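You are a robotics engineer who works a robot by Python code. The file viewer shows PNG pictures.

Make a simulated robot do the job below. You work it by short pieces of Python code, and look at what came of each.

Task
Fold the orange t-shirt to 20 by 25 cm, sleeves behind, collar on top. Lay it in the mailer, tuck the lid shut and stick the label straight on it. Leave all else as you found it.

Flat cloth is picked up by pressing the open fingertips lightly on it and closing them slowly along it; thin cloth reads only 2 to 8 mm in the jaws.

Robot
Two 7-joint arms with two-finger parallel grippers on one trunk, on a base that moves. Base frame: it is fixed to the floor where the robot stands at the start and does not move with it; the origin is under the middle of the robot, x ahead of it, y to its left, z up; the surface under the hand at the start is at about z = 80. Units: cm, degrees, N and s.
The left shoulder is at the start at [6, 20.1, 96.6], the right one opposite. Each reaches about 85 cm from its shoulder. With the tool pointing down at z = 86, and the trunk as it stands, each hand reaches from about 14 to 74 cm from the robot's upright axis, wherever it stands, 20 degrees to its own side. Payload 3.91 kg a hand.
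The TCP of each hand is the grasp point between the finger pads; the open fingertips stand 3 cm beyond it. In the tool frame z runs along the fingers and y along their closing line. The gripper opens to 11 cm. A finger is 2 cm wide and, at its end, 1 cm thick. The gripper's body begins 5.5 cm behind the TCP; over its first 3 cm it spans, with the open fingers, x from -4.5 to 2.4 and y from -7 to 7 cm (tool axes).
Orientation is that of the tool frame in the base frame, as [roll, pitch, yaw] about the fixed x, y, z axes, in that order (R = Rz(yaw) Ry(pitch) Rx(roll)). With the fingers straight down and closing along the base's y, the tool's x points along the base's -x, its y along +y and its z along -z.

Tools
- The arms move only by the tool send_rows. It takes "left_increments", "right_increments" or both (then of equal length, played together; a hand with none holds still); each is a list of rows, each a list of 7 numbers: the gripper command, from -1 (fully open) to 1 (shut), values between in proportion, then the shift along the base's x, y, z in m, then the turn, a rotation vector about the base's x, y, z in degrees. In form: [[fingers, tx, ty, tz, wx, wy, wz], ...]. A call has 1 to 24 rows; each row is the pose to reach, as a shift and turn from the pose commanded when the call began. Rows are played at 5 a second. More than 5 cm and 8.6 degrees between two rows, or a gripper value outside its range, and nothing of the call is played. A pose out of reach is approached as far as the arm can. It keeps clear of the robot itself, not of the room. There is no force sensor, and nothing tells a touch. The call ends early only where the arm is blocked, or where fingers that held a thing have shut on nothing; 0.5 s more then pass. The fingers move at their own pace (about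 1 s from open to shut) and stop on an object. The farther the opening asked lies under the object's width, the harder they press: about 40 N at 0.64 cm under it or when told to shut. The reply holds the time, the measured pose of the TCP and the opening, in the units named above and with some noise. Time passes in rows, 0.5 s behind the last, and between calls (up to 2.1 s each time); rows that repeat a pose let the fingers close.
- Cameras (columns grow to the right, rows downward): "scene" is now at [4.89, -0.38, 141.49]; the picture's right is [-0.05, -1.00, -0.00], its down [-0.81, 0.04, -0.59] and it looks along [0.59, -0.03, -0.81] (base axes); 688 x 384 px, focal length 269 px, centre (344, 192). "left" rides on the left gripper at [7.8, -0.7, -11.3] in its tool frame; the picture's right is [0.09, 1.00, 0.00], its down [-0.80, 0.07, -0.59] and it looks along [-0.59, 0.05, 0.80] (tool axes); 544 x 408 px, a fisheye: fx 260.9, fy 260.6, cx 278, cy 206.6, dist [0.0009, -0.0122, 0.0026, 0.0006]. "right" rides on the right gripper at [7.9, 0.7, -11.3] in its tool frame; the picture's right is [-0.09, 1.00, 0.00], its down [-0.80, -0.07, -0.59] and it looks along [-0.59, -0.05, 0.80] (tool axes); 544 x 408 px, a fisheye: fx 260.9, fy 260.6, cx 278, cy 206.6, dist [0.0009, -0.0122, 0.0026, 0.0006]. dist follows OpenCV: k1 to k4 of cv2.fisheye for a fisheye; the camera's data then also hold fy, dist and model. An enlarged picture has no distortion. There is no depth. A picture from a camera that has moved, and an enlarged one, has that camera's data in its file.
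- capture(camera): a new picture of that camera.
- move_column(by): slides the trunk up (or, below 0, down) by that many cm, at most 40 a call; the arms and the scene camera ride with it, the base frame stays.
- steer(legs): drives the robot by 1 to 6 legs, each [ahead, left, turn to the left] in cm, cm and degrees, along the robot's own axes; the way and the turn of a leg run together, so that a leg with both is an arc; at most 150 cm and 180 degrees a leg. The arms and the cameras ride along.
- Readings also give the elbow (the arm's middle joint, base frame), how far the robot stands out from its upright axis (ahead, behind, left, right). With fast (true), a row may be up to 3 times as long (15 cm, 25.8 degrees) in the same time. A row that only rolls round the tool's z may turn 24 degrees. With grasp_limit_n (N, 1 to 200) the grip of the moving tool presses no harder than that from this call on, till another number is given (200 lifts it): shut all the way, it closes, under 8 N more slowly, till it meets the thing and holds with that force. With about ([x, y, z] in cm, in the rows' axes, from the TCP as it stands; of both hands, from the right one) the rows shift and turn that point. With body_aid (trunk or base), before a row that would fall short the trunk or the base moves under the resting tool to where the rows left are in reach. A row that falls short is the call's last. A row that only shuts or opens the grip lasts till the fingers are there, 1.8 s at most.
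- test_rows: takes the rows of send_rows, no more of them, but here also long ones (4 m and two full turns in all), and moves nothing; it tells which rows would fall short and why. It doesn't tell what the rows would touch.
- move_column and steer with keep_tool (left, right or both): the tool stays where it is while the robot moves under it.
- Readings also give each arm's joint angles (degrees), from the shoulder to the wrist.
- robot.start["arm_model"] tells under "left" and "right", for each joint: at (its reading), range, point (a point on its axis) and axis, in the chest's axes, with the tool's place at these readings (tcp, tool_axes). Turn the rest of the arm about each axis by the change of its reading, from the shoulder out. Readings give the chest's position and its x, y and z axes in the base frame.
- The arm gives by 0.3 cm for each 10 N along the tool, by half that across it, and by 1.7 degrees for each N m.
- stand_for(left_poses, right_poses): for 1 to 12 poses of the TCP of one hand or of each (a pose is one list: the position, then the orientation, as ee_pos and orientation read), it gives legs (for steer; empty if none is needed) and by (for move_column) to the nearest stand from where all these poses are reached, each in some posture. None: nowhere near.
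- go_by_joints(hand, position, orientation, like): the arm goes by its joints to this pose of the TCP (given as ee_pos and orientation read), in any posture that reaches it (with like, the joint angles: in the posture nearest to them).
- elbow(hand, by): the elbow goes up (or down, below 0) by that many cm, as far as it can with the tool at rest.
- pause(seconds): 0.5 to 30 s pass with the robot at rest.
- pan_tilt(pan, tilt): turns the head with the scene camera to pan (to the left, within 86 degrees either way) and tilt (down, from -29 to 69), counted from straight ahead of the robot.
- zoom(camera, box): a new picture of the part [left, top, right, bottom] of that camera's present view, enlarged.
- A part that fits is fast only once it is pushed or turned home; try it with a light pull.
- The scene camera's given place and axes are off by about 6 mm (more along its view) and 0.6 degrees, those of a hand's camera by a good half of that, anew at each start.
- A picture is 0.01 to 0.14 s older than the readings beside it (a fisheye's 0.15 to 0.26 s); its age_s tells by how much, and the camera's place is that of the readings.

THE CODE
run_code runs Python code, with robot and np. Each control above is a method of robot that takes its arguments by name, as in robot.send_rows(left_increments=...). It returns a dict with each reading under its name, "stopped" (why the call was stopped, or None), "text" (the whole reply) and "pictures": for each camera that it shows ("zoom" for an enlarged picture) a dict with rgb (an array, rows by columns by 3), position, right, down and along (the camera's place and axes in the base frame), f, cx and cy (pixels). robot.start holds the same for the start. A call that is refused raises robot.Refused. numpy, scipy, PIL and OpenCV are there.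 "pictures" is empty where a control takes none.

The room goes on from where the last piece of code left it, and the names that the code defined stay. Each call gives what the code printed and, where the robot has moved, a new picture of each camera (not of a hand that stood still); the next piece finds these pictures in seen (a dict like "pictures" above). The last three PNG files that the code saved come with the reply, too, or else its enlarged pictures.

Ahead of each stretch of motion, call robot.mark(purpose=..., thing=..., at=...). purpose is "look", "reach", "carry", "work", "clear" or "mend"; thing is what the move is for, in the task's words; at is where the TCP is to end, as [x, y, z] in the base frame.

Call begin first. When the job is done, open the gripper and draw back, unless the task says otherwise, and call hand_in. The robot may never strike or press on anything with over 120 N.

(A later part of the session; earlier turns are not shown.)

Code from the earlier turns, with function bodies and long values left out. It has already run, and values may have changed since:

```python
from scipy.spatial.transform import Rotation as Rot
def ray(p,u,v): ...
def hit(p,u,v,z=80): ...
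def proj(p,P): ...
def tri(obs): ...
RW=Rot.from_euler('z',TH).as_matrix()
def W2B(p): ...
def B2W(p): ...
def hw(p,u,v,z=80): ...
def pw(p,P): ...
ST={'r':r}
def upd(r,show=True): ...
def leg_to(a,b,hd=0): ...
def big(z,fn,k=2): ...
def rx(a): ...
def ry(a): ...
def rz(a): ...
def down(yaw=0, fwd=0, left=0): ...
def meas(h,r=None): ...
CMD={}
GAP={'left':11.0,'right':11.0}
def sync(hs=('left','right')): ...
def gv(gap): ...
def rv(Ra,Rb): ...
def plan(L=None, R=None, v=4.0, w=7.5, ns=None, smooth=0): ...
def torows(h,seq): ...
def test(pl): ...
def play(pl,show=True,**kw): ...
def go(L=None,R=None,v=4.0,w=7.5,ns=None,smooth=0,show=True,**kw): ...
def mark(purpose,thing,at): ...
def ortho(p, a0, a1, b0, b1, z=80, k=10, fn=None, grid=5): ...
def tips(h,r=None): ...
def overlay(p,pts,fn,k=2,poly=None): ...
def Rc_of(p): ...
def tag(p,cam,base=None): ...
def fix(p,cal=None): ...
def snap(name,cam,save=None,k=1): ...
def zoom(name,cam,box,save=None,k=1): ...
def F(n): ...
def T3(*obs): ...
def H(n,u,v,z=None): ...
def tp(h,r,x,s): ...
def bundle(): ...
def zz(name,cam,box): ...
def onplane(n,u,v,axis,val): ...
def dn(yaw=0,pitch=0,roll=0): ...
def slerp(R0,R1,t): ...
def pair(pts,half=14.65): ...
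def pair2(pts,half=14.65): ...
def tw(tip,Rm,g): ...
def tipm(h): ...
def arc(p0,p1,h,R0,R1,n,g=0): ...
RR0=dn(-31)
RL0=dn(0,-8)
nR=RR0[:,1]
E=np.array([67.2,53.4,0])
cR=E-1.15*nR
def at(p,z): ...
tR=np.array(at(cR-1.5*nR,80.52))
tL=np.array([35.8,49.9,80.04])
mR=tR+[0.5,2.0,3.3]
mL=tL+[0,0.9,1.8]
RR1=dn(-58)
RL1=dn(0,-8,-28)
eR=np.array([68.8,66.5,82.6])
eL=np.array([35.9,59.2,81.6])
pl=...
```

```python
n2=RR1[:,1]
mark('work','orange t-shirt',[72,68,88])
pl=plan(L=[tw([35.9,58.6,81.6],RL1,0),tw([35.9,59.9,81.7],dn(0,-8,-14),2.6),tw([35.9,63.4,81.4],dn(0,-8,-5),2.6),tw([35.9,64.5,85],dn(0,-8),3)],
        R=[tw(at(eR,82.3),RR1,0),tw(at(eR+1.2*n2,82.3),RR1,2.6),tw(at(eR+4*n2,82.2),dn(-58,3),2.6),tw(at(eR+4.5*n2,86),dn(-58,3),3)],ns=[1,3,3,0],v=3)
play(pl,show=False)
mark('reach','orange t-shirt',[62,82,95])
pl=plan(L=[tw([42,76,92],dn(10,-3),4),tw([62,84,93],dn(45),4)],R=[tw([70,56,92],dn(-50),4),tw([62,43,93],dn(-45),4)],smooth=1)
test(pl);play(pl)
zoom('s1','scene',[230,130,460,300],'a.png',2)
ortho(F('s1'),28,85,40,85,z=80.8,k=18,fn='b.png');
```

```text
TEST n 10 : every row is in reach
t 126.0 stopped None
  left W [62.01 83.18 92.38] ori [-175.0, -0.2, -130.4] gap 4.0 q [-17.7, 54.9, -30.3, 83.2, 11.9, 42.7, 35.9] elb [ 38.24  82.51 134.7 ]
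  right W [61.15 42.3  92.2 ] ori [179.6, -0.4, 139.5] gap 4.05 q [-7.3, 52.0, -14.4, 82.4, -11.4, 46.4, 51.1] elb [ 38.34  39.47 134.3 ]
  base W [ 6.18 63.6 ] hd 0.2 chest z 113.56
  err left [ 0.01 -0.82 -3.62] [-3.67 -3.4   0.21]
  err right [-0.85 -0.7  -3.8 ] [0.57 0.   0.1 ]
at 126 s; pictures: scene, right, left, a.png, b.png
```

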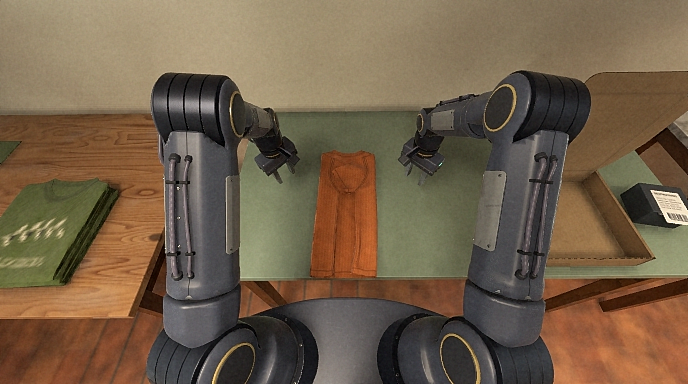

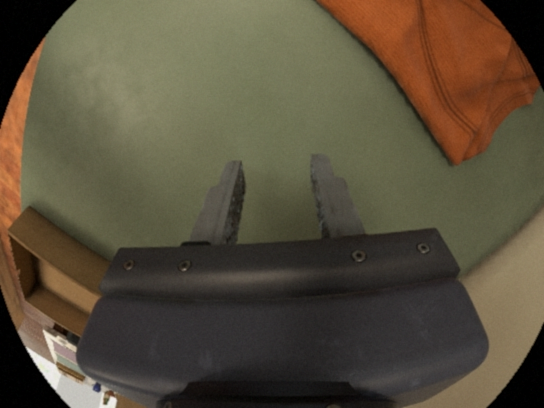

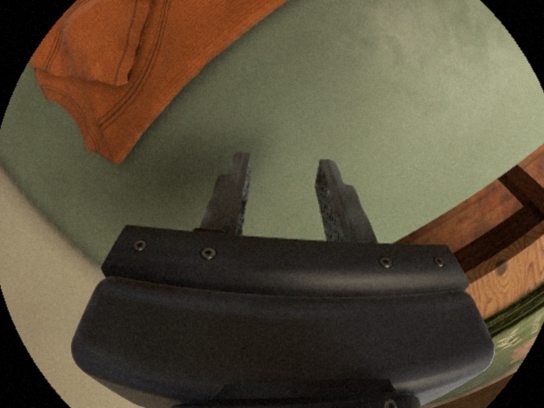

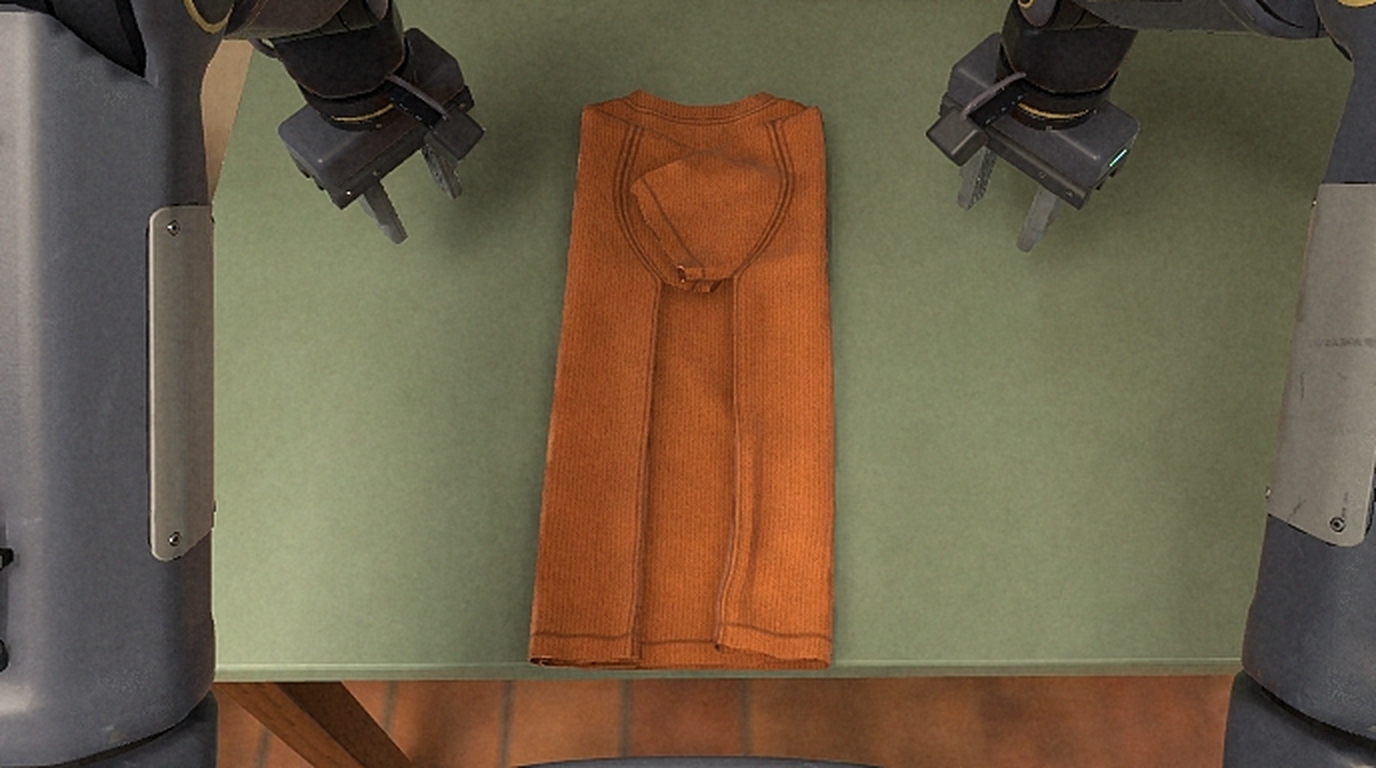

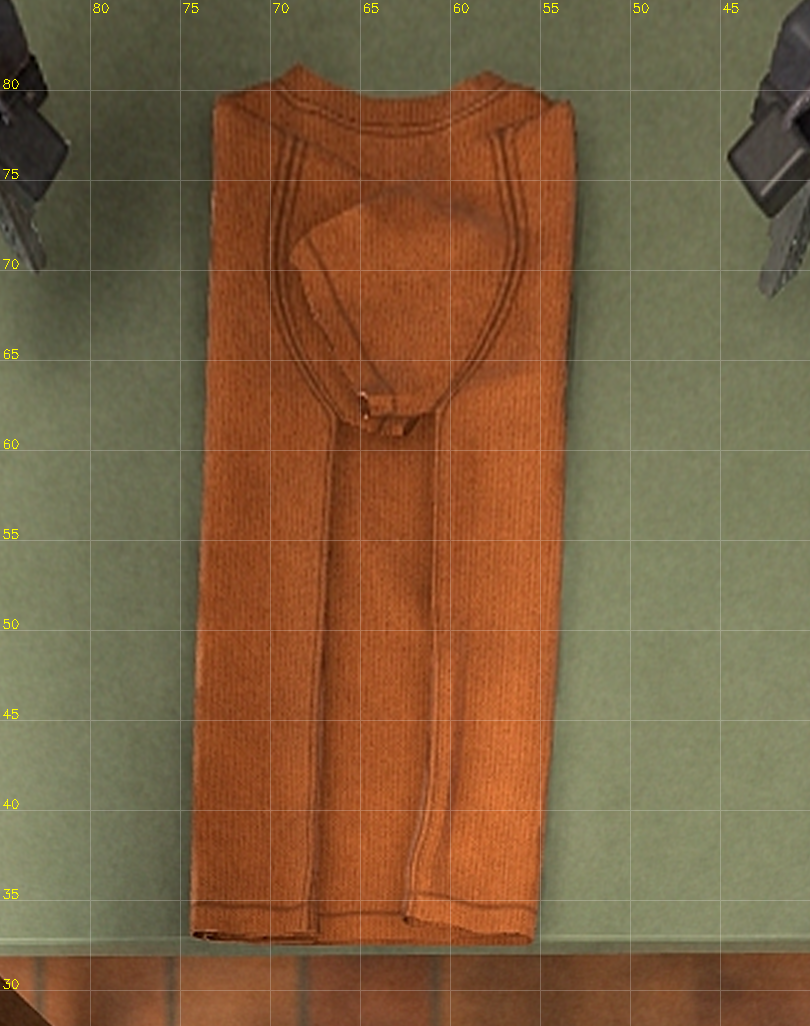

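```python
sync()
def play(pl,show=True,tol=1.0,**kw):
    n=len(next(iter(pl.values())))
    m=int(np.ceil(n/24)); sz=int(np.ceil(n/m))
    for i in range(0,n,sz):
        r=robot.send_rows(**{h+'_increments':torows(h,pl[h][i:i+sz]) for h in pl},**kw)
        for h in pl:
            e=pl[h][min(i+sz,n)-1]; CMD[h]=(e[0],e[1]); GAP[h]=e[2]
        ST['r']=r
        extra=[l for l in r['text'].split('\n') if not l.startswith(('time_s','left_','right_','trunk travel','robot x','stands out','chest','head pan'))]
        if extra: print('MSG',extra)
        bad=any(np.linalg.norm(meas(h)[0]-CMD[h][0])>tol for h in pl)
        if r['stopped'] or bad:
            upd(r); print('OFF',{h:meas(h)[0]-CMD[h][0] for h in pl}); sync(list(pl)); raise RuntimeError('stopped or off: %s'%r['stopped'])
    upd(r,show)
    if show:
        for h in pl: print('  err',h,meas(h)[0]-CMD[h][0],rv(CMD[h][1],meas(h)[1]))
    return r
RLo=dn(-90);RRo=dn(90)
pl=plan(L=[tw([50,78,90],dn(-30),4),tw([41,72.4,85],RLo,4),tw([41,72.4,81.4],RLo,4),tw([41,72.4,80.25],RLo,4),tw([37.9,72.4,80.25],RLo,4),tw([37.9,72.4,84],RLo,4)],
        R=[tw([50,50,90],dn(30),4),tw([41,56.8,85],RRo,4),tw([41,56.8,81.4],RRo,4),tw([41,56.8,80.25],RRo,4),tw([37.9,56.8,80.25],RRo,4),tw([37.9,56.8,84],RRo,4)],v=[4,4,2.5,0.6,0.8,2],w=8.4)
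test(pl)
mark('work','orange t-shirt',[37.9,72.4,83.3])
play(pl)
zoom('s1','scene',[230,130,460,300],'a.png',2)
snap('l1','left');snap('r1','right')
ortho(F('s1'),25,85,45,85,z=80.8,k=16,fn='b.png');
```

```text
TEST n 27 : every row is in reach
MSG ["left joints allow a turn about the tool's z of: [180.0, -280.0]", "right joints allow a turn about the tool's z of: [280.0, -180.0]"]
MSG ["left joints allow a turn about the tool's z of: [170.0, -310.0]", "right joints allow a turn about the tool's z of: [300.0, -180.0]"]
t 133.0 stopped None
  left W [37.87 72.42 87.  ] ori [-179.8, 0.1, 94.4] gap 4.0 q [-31.5, 51.4, -14.5, 127.5, -37.5, 11.9, -31.0] elb [ 34.38  77.99 138.1 ]
  right W [37.92 56.92 87.01] ori [-179.9, -0.2, -85.7] gap 4.05 q [-23.5, 51.8, -1.2, 125.8, -60.7, 20.4, -7.0] elb [ 36.26  46.25 136.9 ]
  base W [ 6.18 63.6 ] hd 0.2 chest z 113.56
  err left [-0.03  0.02  0.  ] [-0.1  0.2 -0. ]
  err right [0.02 0.12 0.01] [-0.2 -0.1 -0.1]
at 133 s; pictures: scene, right, left, a.png, b.png
```

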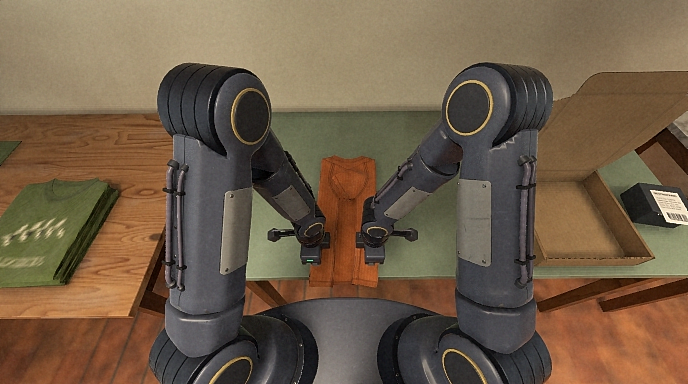

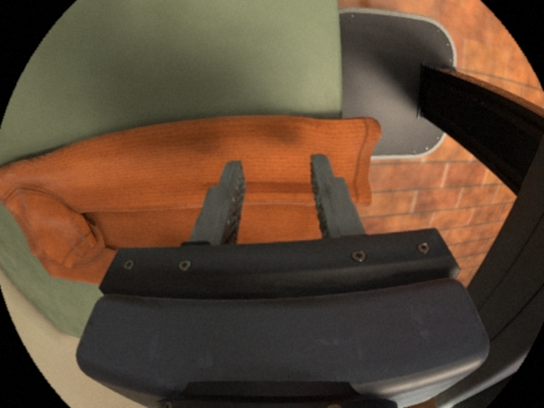

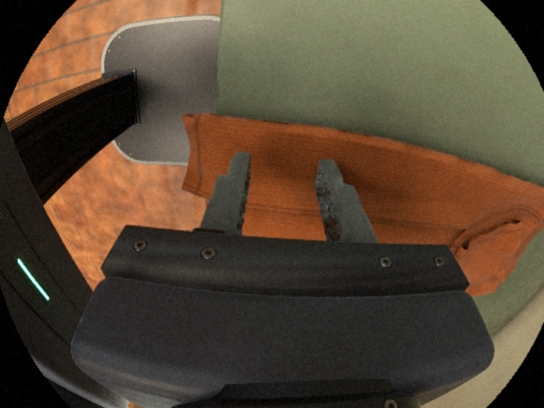

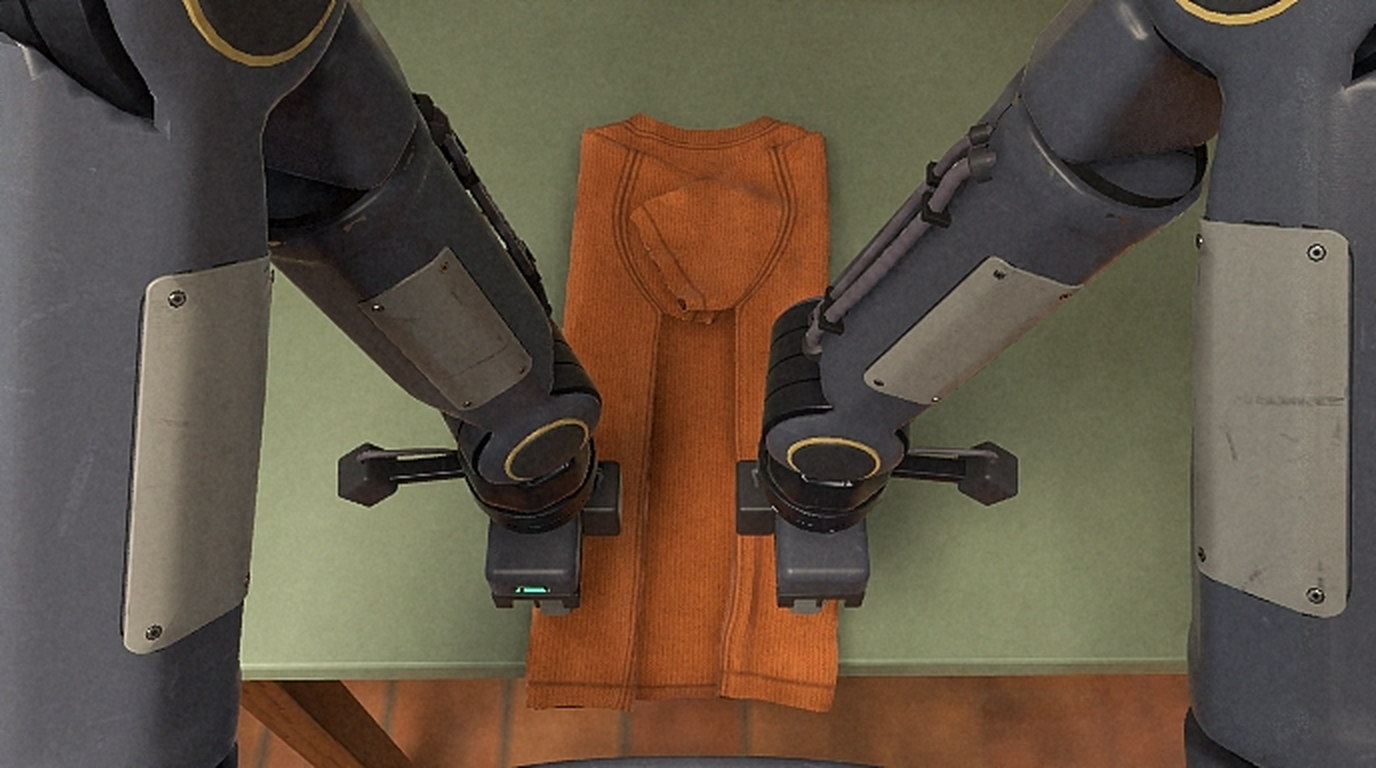

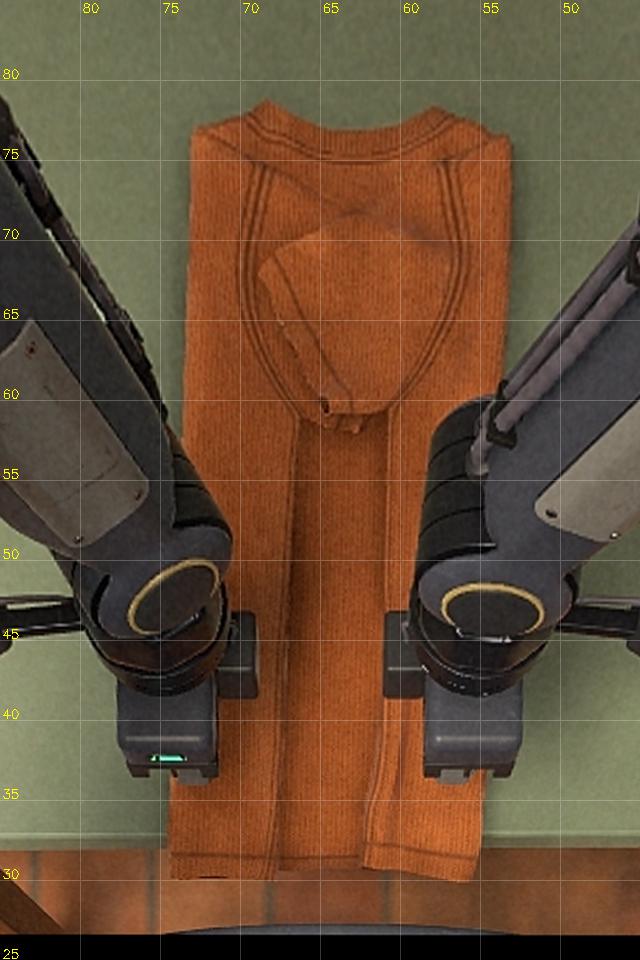

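```python
RL0=down(-90,-4.5);RR0=down(90,-4.5)
mark('reach','orange t-shirt',[76.1,71,83.2])
go(L=[tw([50,72,87],RLo,4),tw([69,71,86],RL0,4)],R=[tw([50,56,87],RRo,4),tw([69,55.3,86],RR0,4)],v=4.5,show=False)
upd(robot.steer(legs=[[5.5,0,0]]),False); sync()
pl=plan(L=[tw([75.9,71,82.2],RL0,4),tw([75.9,71,80.05],RL0,4)],R=[tw([75.9,55.3,82.2],RR0,4),tw([75.9,55.3,80.05],RR0,4)],v=[2.5,0.75])
test(pl);play(pl)
print(tipm('left'),tipm('right'))
zoom('l1','left',[180,80,380,250],'a.png',1);zoom('r1','right',[180,80,380,250],'b.png',1);
```

```text
MSG ["left joints allow a turn about the tool's z of: [110.0, -260.0]", "right joints allow a turn about the tool's z of: [260.0, -110.0]"]
TEST n 5 : every row is in reach
MSG ["left joints allow a turn about the tool's z of: [100.0, -250.0]", "right joints allow a turn about the tool's z of: [250.0, -110.0]"]
t 138.2 stopped None
  left W [76.17 71.02 83.29] ori [-175.6, 0.0, 94.3] gap 3.98 q [-6.7, 86.4, 5.2, 33.8, -26.3, 69.3, -70.5] elb [ 50.85  80.84 117.  ]
  right W [76.1  55.33 83.19] ori [175.6, -0.1, -85.5] gap 4.03 q [-2.7, 86.1, 15.9, 35.4, -38.2, 70.3, -67.6] elb [ 51.04  44.21 116.3 ]
  base W [11.34 63.79] hd 0.0 chest z 113.58
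  err left [0.04 0.02 0.25] [-0.  -0.1 -0.1]
  err right [-0.04  0.03  0.15] [-0.1 -0.1  0.1]
[75.94 71.02 80.3 ] [75.87 55.33 80.2 ]
at 138 s; pictures: scene, right, left, a.png, b.png
```

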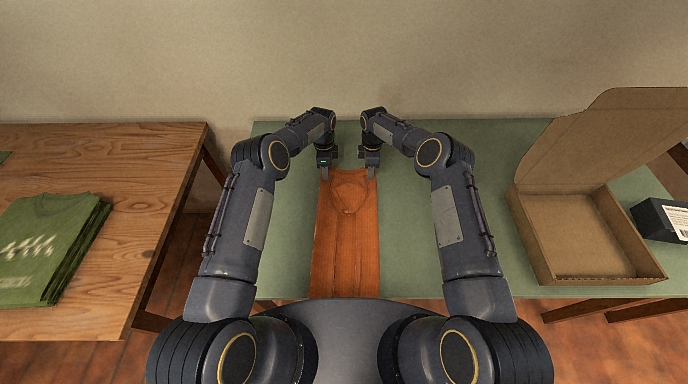

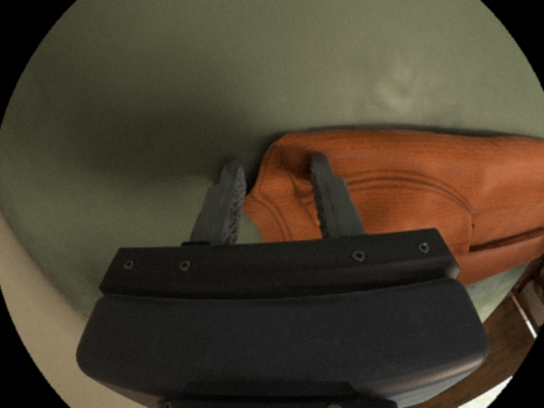

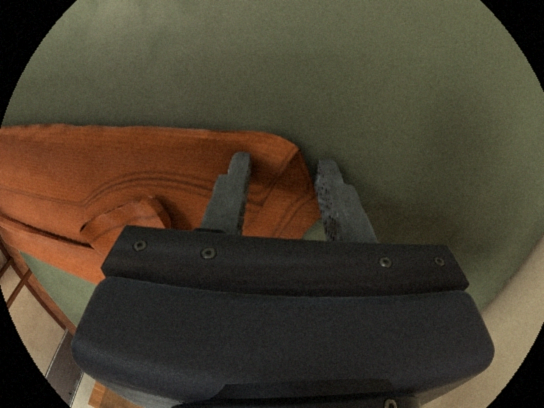

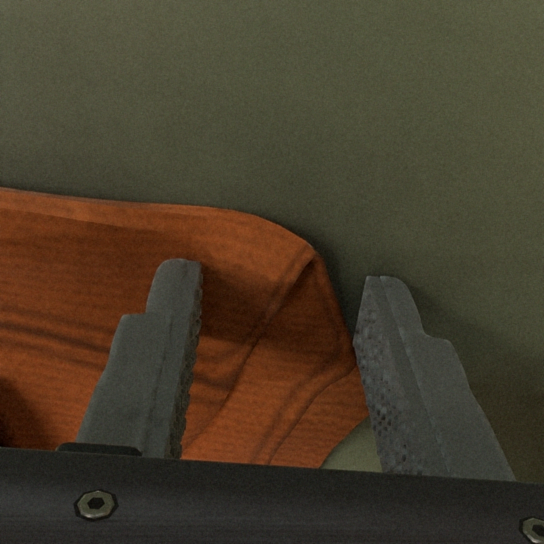

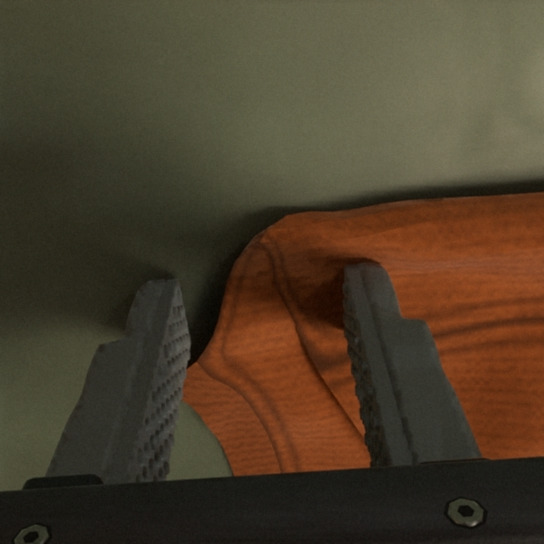

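```python
def ori(Rw): return [float(x) for x in Rot.from_matrix(RW@Rw).as_euler('xyz',degrees=True)]
def pose(p,Rm,g=None): return [float(x) for x in W2B(p)]+ori(Rm)
for f in (70,85):
    print(f,robot.stand_for(left_poses=[pose(*tw([32.7,72.5,80.6],down(-90,f),0))],right_poses=[pose(*tw([32.7,56.9,80.6],down(90,f),0))]))
def both(pts):
    return dict(L=[tw([a,bl,z],down(-90,f),g) for a,bl,br,z,f,g in pts],R=[tw([a,br,z],down(90,f),g) for a,bl,br,z,f,g in pts])
mark('work','orange t-shirt',[66,71.3,90])
go(**both([(74.5,71,55.3,80.1,-4.5,0),(74.5,71,55.3,80.1,-4.5,0),(73.3,71,55.3,83,0,0),(70,71.15,55.4,86,10,0),(65.5,71.3,55.6,88,20,0)]),ns=[7,2,0,0,0],v=2.5)
zoom('l1','left',[100,60,400,250],'a.png',1);zoom('r1','right',[160,60,460,250],'b.png',1);
```

```text
70 {'stopped': None, 'text': 'legs: []\nby: -40.0', 'legs': [], 'by': -40.0, 'pictures': {}}
85 {'stopped': None, 'text': 'legs: [[-22.5, 0.0, 0.0]]\nby: 0.0', 'legs': [[-22.5, 0.0, 0.0]], 'by': 0.0, 'pictures': {}}
MSG ["left joints allow a turn about the tool's z of: [160.0, -300.0]", "right joints allow a turn about the tool's z of: [300.0, -160.0]"]
t 142.1 stopped None
  left W [64.43 71.33 90.84] ori [159.9, 0.0, 94.4] gap 0.4 q [-27.1, 54.3, -16.5, 100.1, -41.8, 17.1, -35.5] elb [ 41.87  78.82 136.4 ]
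  right W [64.42 55.56 90.84] ori [-159.9, 0.0, -85.6] gap 0.29 q [-17.6, 52.7, -4.3, 100.4, -61.8, 23.2, -21.2] elb [ 43.01  44.13 135.6 ]
  base W [11.35 63.79] hd 0.0 chest z 113.53
  err left [-0.04  0.03  0.02] [ 0.  -0.1 -0. ]
  err right [-0.05 -0.04  0.02] [-0.  -0.1  0. ]
at 142 s; pictures: scene, right, left, a.png, b.png
```

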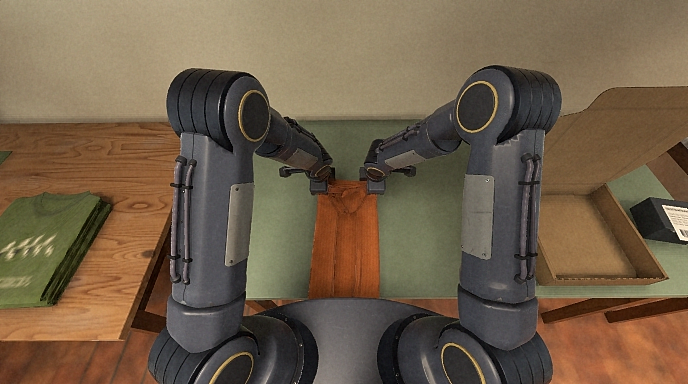

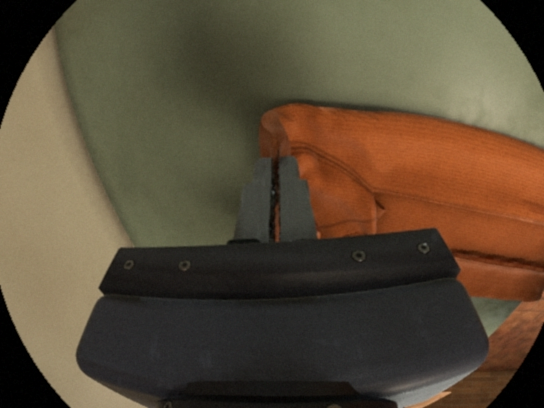

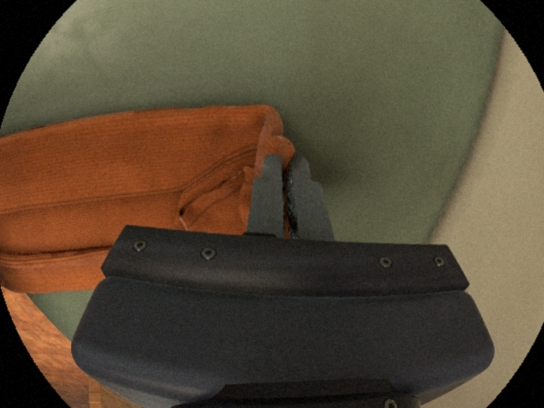

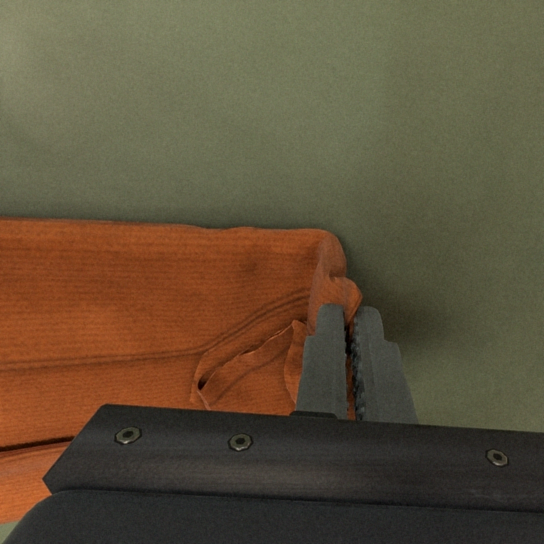

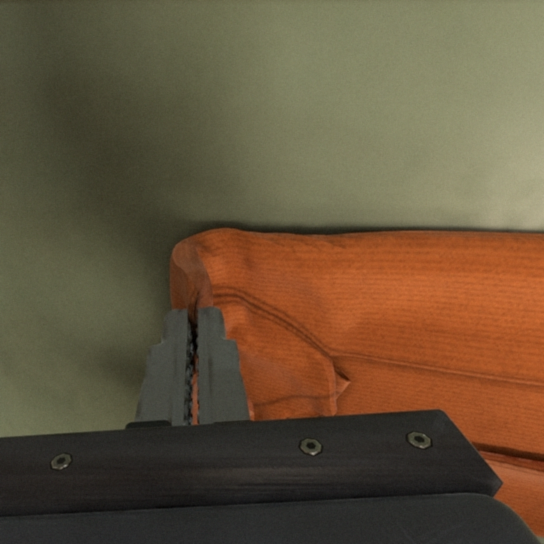

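```python
zoom('s0','scene',[295,150,405,230],'a.png',1)
mark('work','orange t-shirt',[39,72,91])
upd(robot.steer(legs=[[-25,0.8,0]])); sync()
zoom('s1','scene',[280,130,420,240],'b.png',2)
zoom('r1','right',[120,40,420,250],'c.png',1);
```

```text
t 144.4 stopped None
  left W [39.49 71.91 90.86] ori [159.9, 0.0, 94.1] gap 0.4 q [-27.1, 54.3, -16.5, 100.1, -41.8, 17.1, -35.5] elb [ 16.94  79.43 136.4 ]
  right W [39.41 56.14 90.85] ori [-159.9, 0.0, -85.9] gap 0.29 q [-17.6, 52.7, -4.3, 100.4, -61.8, 23.2, -21.3] elb [ 17.99  44.75 135.6 ]
  base W [-13.59  64.13] hd -0.2 chest z 113.53
at 144 s; pictures: scene, right, left, a.png, b.png, c.png
```

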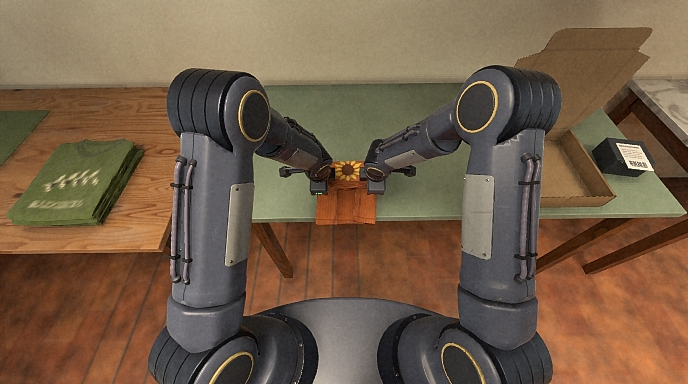

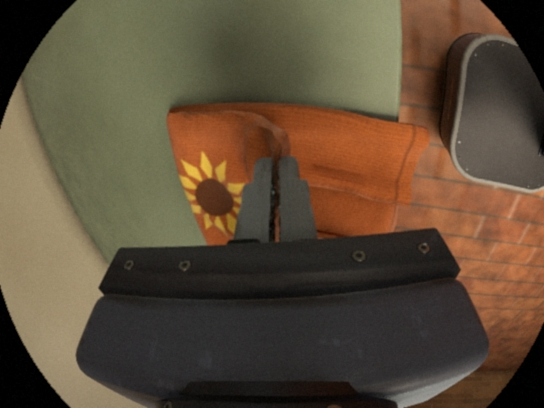

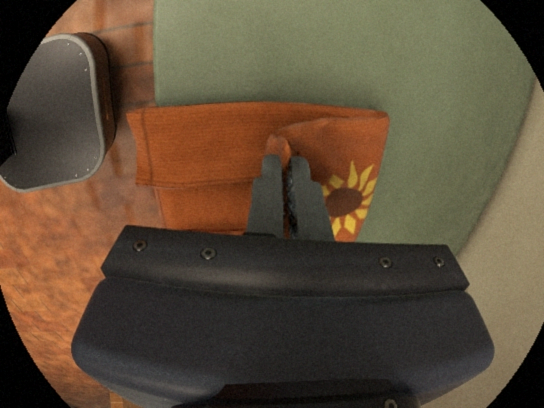

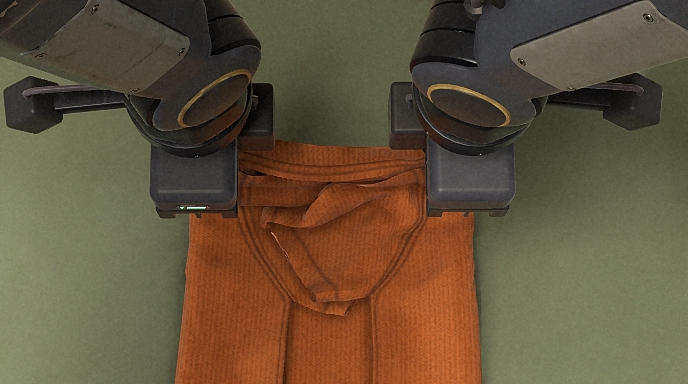

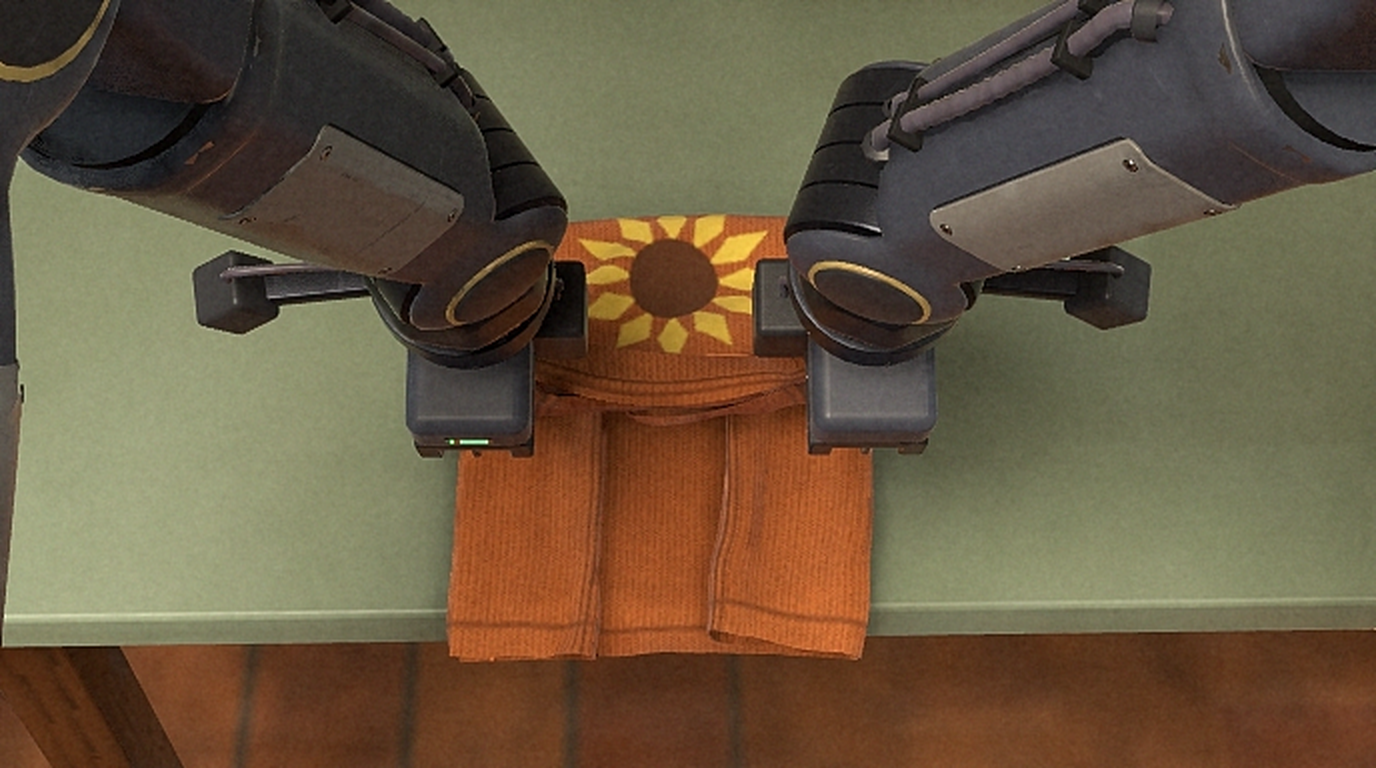

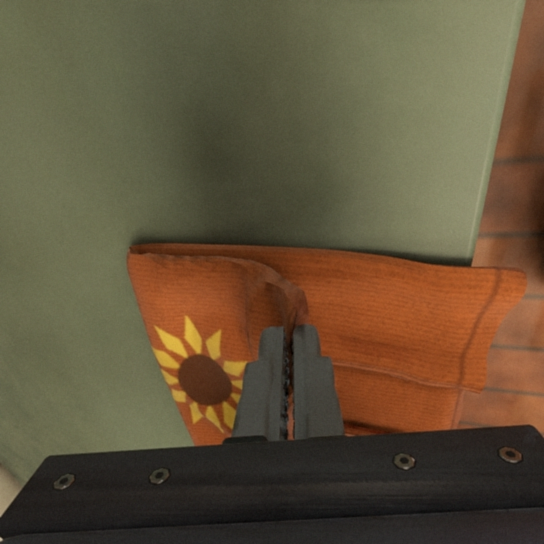

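```python
snap('l1','left');snap('r1','right')
print('fold L',H('l1',388,115,80.8),'fold R',H('r1',168,112,80.8),'hem L',H('l1',127,114,80.3),'hem R',H('r1',429,130,80.3))
mark('work','orange t-shirt',[31,72.4,84])
pl=plan(**both([(37,72.2,56.5,86,35,0),(34.5,72.4,56.8,83.8,50,0),(33.6,72.4,56.8,82.3,60,0)]),v=2,w=6)
test(pl);play(pl)
zoom('s1','scene',[280,150,420,250],'a.png',2)
snap('l1','left');snap('r1','right')
print('ok')
ortho(F('l1'),22,62,50,85,z=81,k=20,fn='b.png');ortho(F('r1'),22,62,45,80,z=81,k=20,fn='c.png');
```

```text
fold L [55.04 73.48 80.8 ] fold R [55.36 54.13 80.8 ] hem L [30.28 74.2  80.3 ] hem R [30.27 55.27 80.3 ]
TEST n 8 : left hand would fall short: row 6 (row 6: the arm would meet the other arm; short by 0.8 cm and 3.0 degrees; another posture of the arm reaches the last pose; with body_aid the robot looks for a place from which the rows are in reach)
MSG ['left hand out of reach, approached as far as the arm can: row 6 (row 6: the arm would meet the other arm; short by 0.8 cm and 3.0 degrees)', "left joints allow a turn about the tool's z of: [130.0, -170.0]", "right joints allow a turn about the tool's z of: [360.0, -50.0]"]
t 149.4 stopped None
  left W [32.77 72.4  86.25] ori [132.9, -0.1, 94.3] gap 0.4 q [20.8, 76.5, 36.2, 123.6, -153.1, 77.1, 31.8] elb [ 23.29  98.1  116.9 ]
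  right W [32.18 56.78 85.76] ori [-130.4, -0.2, -85.7] gap 0.29 q [-59.5, 84.6, -41.4, 124.0, 14.0, -42.9, -50.6] elb [  9.53  70.38 126.4 ]
  base W [-13.6   64.13] hd -0.2 chest z 113.42
OFF {'left': array([ 1.77, -0.  ,  2.45]), 'right': array([ 1.18, -0.02,  1.96])}
Traceback (most recent call last):
  File "code48", line 6, in <module>
    test(pl);play(pl)
             ~~~~^^^^
  File "code44", line 15, in play
    upd(r); print('OFF',{h:meas(h)[0]-CMD[h][0] for h in pl}); sync(list(pl)); raise RuntimeError('stopped or off: %s'%r['stopped'])
                                                                               ^^^^^^^^^^^^^^^^^^^^^^^^^^^^^^^^^^^^^^^^^^^^^^^^^^^^^
RuntimeError: stopped or off: None
at 150 s; pictures: scene, right, left
```

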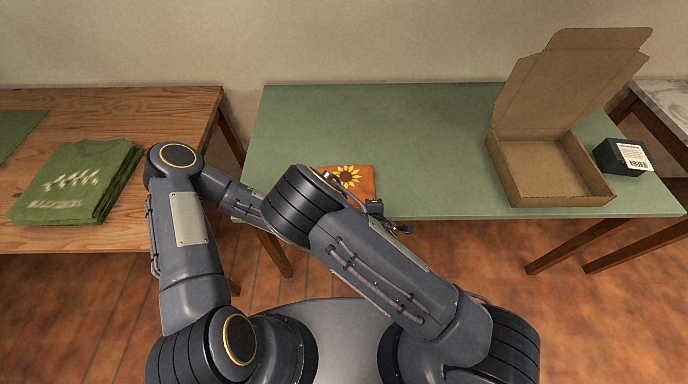

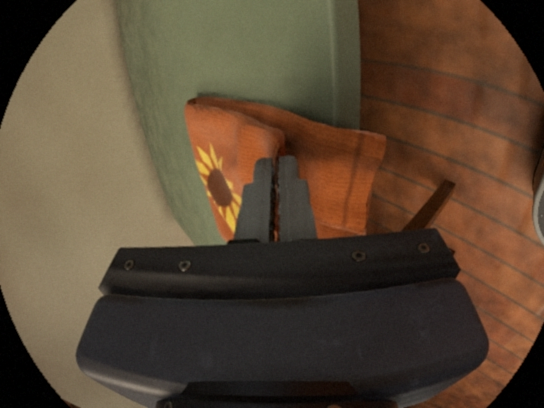

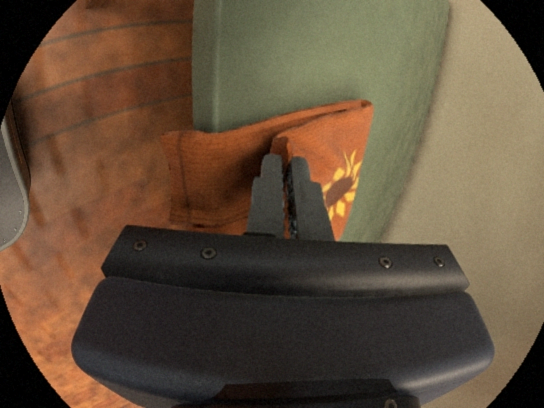

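```python
AM=robot.start['arm_model']
def fk(h,q):
    m=AM[h]; Rr_=np.eye(3); t=np.zeros(3); pts=[]
    for i in range(7):
        p=np.array(m['point'][i]);ax=np.array(m['axis'][i]);ax=ax/np.linalg.norm(ax)
        pts.append(Rr_@p+t)
        Ri=Rot.from_rotvec(ax*np.radians(q[i]-m['at'][i])).as_matrix()
        t=t+Rr_@(p-Ri@p); Rr_=Rr_@Ri
    return Rr_@np.array(m['tcp'])+t, Rr_@np.array(m['tool_axes']).T, np.array(pts)
def chestW(r=None):
    r=r or ST['r']; return B2W(r['chest position']), RW.T@np.array(r['chest axes']).T
c,Rc=chestW();print(c)
for h in('left','right'):
    p,Rm,pts=fk(h,ST['r'][h+'_joint angles']);print(c+Rc@p-meas(h)[0],rv(Rc@Rm,meas(h)[1]),c+Rc@pts[3])
def ok(pl):
    r=test(pl); return 'every row is in reach' in r['text']
for f in (47,40,30):
    pl=plan(**both([(33.6,72.4,56.8,82.3,f,0)]),v=1.5,w=6); print(f,ok(pl))
```

```text
[-13.33  64.57 113.42]
[-0.12  0.04  0.06] [-0.04  0.07 -0.06] [ 23.43  98.21 116.8 ]
[-0.15  0.01  0.06] [0.04 0.05 0.01] [  9.64  70.49 126.35]
TEST n 2 : every row is in reach
47 True
TEST n 2 : every row is in reach
40 True
TEST n 4 : every row is in reach
30 True
at 152 s; pictures: scene
```

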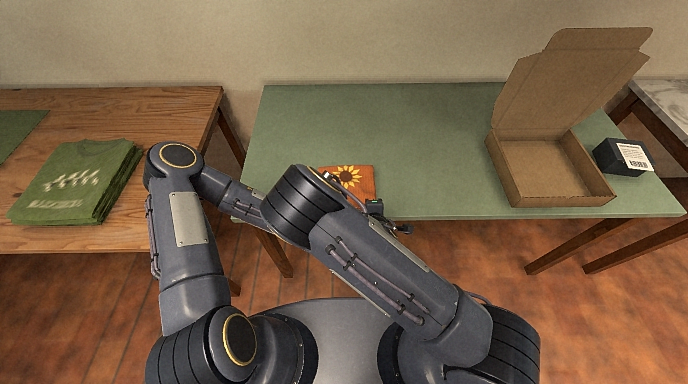

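```python
def run(pl,**kw):
    if not ok(pl): raise RuntimeError('test failed; nothing moved')
    return play(pl,**kw)
mark('work','orange t-shirt',[31.4,72.4,84.3])
run(plan(**both([(33.6,72.4,56.8,82.3,47,0)]),v=1.5,w=6))
snap('l1','left');snap('r1','right')
zoom('l2','left',[150,70,400,250],'a.png',2)
ortho(F('l1'),22,62,50,85,z=81,k=20,fn='b.png');ortho(F('r1'),22,62,45,80,z=81,k=20,fn='c.png');
```

```text
TEST n 2 : every row is in reach
MSG ["left joints allow a turn about the tool's z of: [120.0, -160.0]", "right joints allow a turn about the tool's z of: [360.0, -50.0]"]
t 152.4 stopped None
  left W [31.39 72.33 84.33] ori [132.8, -0.1, 94.3] gap 0.4 q [20.7, 79.9, 33.5, 124.0, -156.7, 79.5, 34.3] elb [ 23.76  97.57 115.  ]
  right W [31.39 56.83 84.34] ori [-132.6, 0.0, -85.7] gap 0.29 q [-58.4, 85.5, -40.0, 123.6, 13.3, -42.5, -50.2] elb [ 10.12  70.23 125.8 ]
  base W [-13.6   64.13] hd -0.2 chest z 113.42
  err left [-0.01 -0.07 -0.02] [ 0.1 -0.2 -0.1]
  err right [-0.01  0.03 -0.01] [-0.  -0.4 -0.1]
at 153 s; pictures: scene, right, left, a.png, b.png, c.png
```

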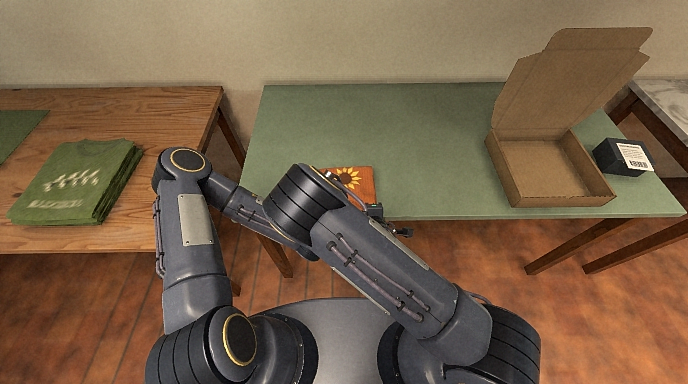

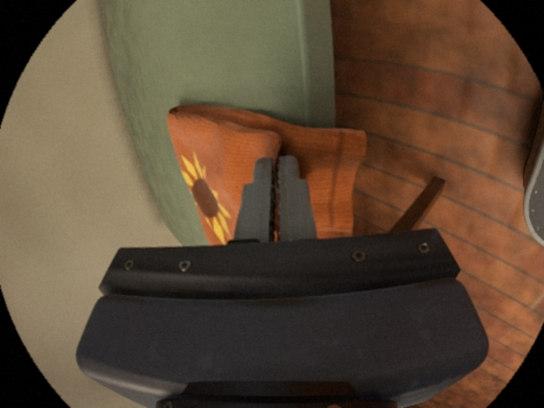

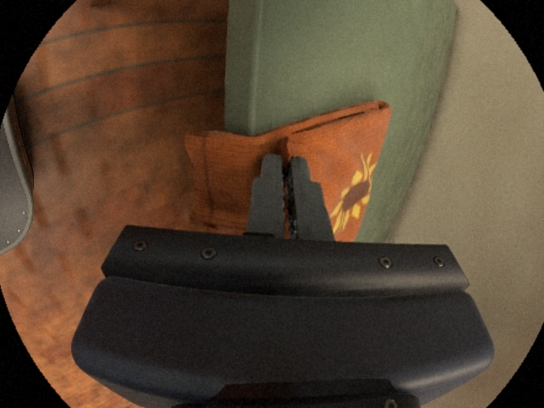

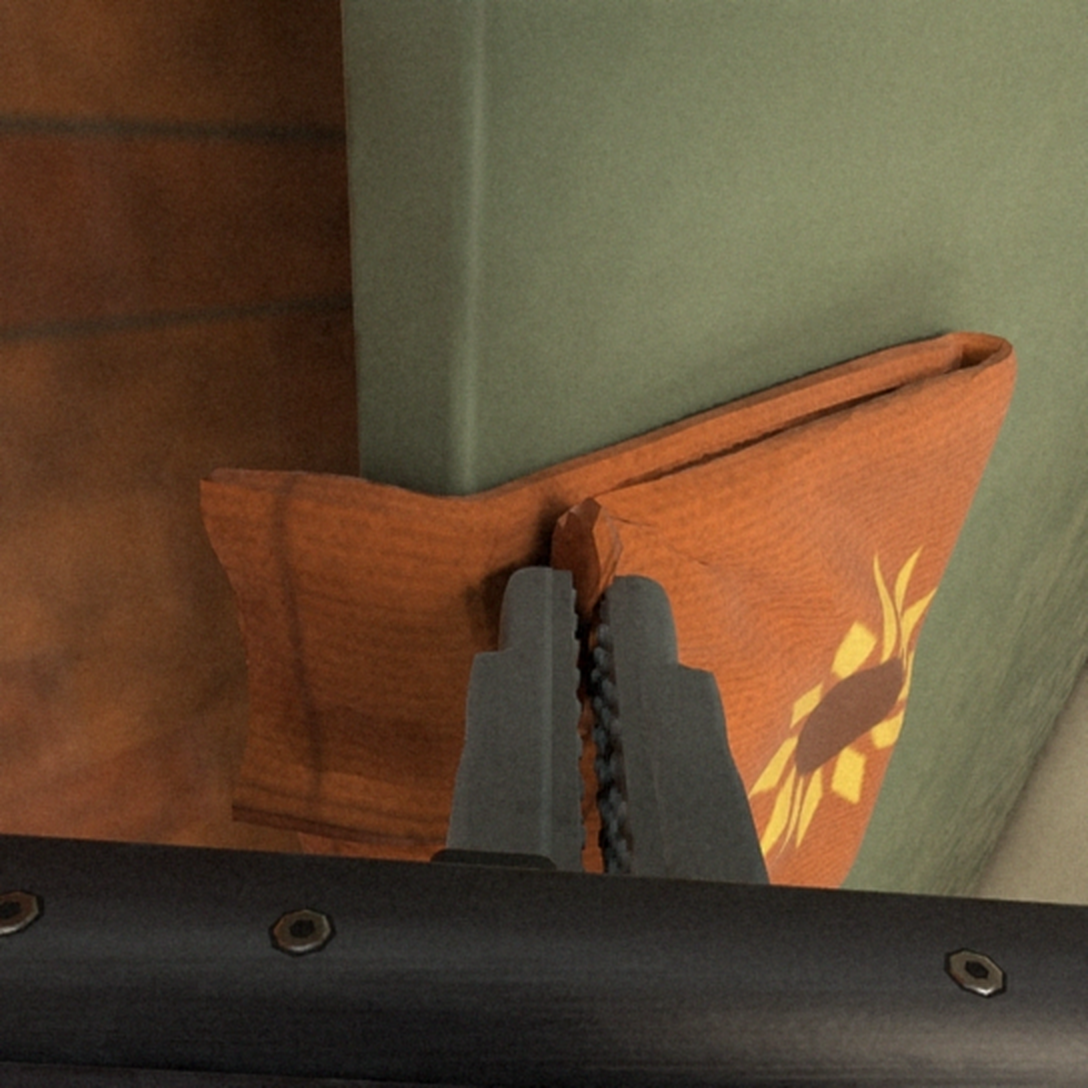

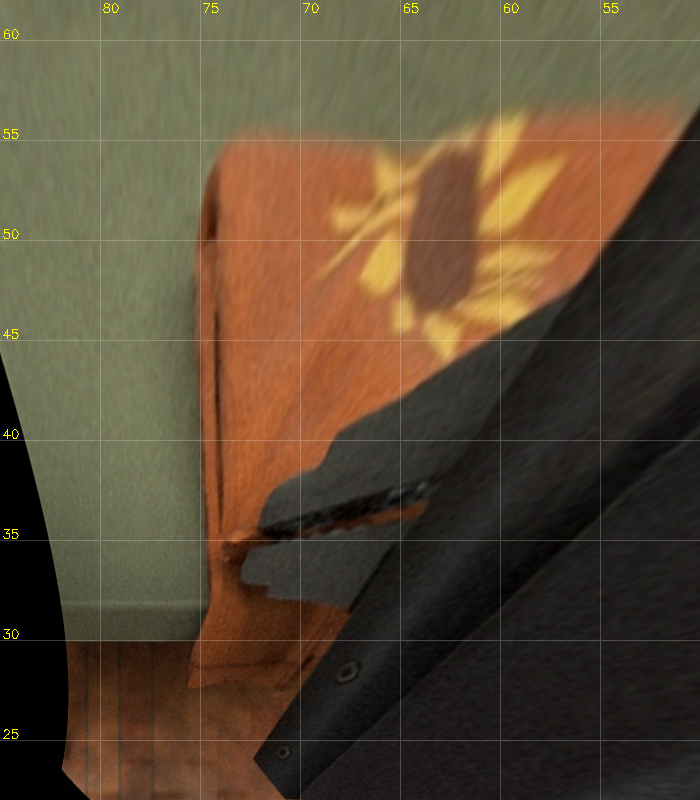

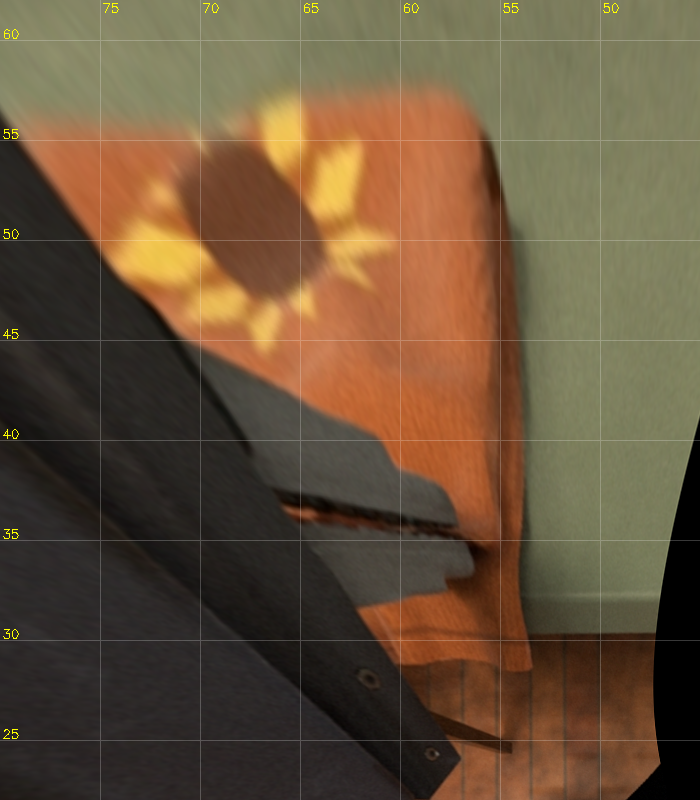

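```python
mark('clear','orange t-shirt',[24,72.4,85])
run(plan(**both([(34.3,72.4,56.8,83.1,47,2.4),(31,72.4,56.8,82.9,47,2.4),(26.5,72.4,56.8,82.6,47,3)]),ns=[3,2,2],v=2.5))
snap('l1','left');snap('r1','right')
zoom('l2','left',[170,40,440,250],'a.png',2);zoom('r2','right',[110,40,380,250],'b.png',2);
```

```text
TEST n 7 : every row is in reach
MSG ["left joints allow a turn about the tool's z of: [100.0, -140.0]", "right joints allow a turn about the tool's z of: [360.0, -30.0]"]
t 154.9 stopped None
  left W [24.33 72.41 84.65] ori [133.1, 0.1, 94.4] gap 3.01 q [19.5, 85.3, 30.9, 134.1, -159.9, 93.2, 40.9] elb [ 24.33  95.91 112.4 ]
  right W [24.32 56.73 84.66] ori [-132.5, 0.1, -85.4] gap 2.97 q [-65.5, 88.3, -33.6, 133.8, 21.6, -50.8, -47.8] elb [  6.51  72.82 125.1 ]
  base W [-13.59  64.13] hd -0.2 chest z 113.62
  err left [0.02 0.01 0.  ] [-0.1  0.1 -0. ]
  err right [ 0.02 -0.07  0.01] [ 0.1 -0.5  0.2]
at 155 s; pictures: scene, right, left, a.png, b.png
```

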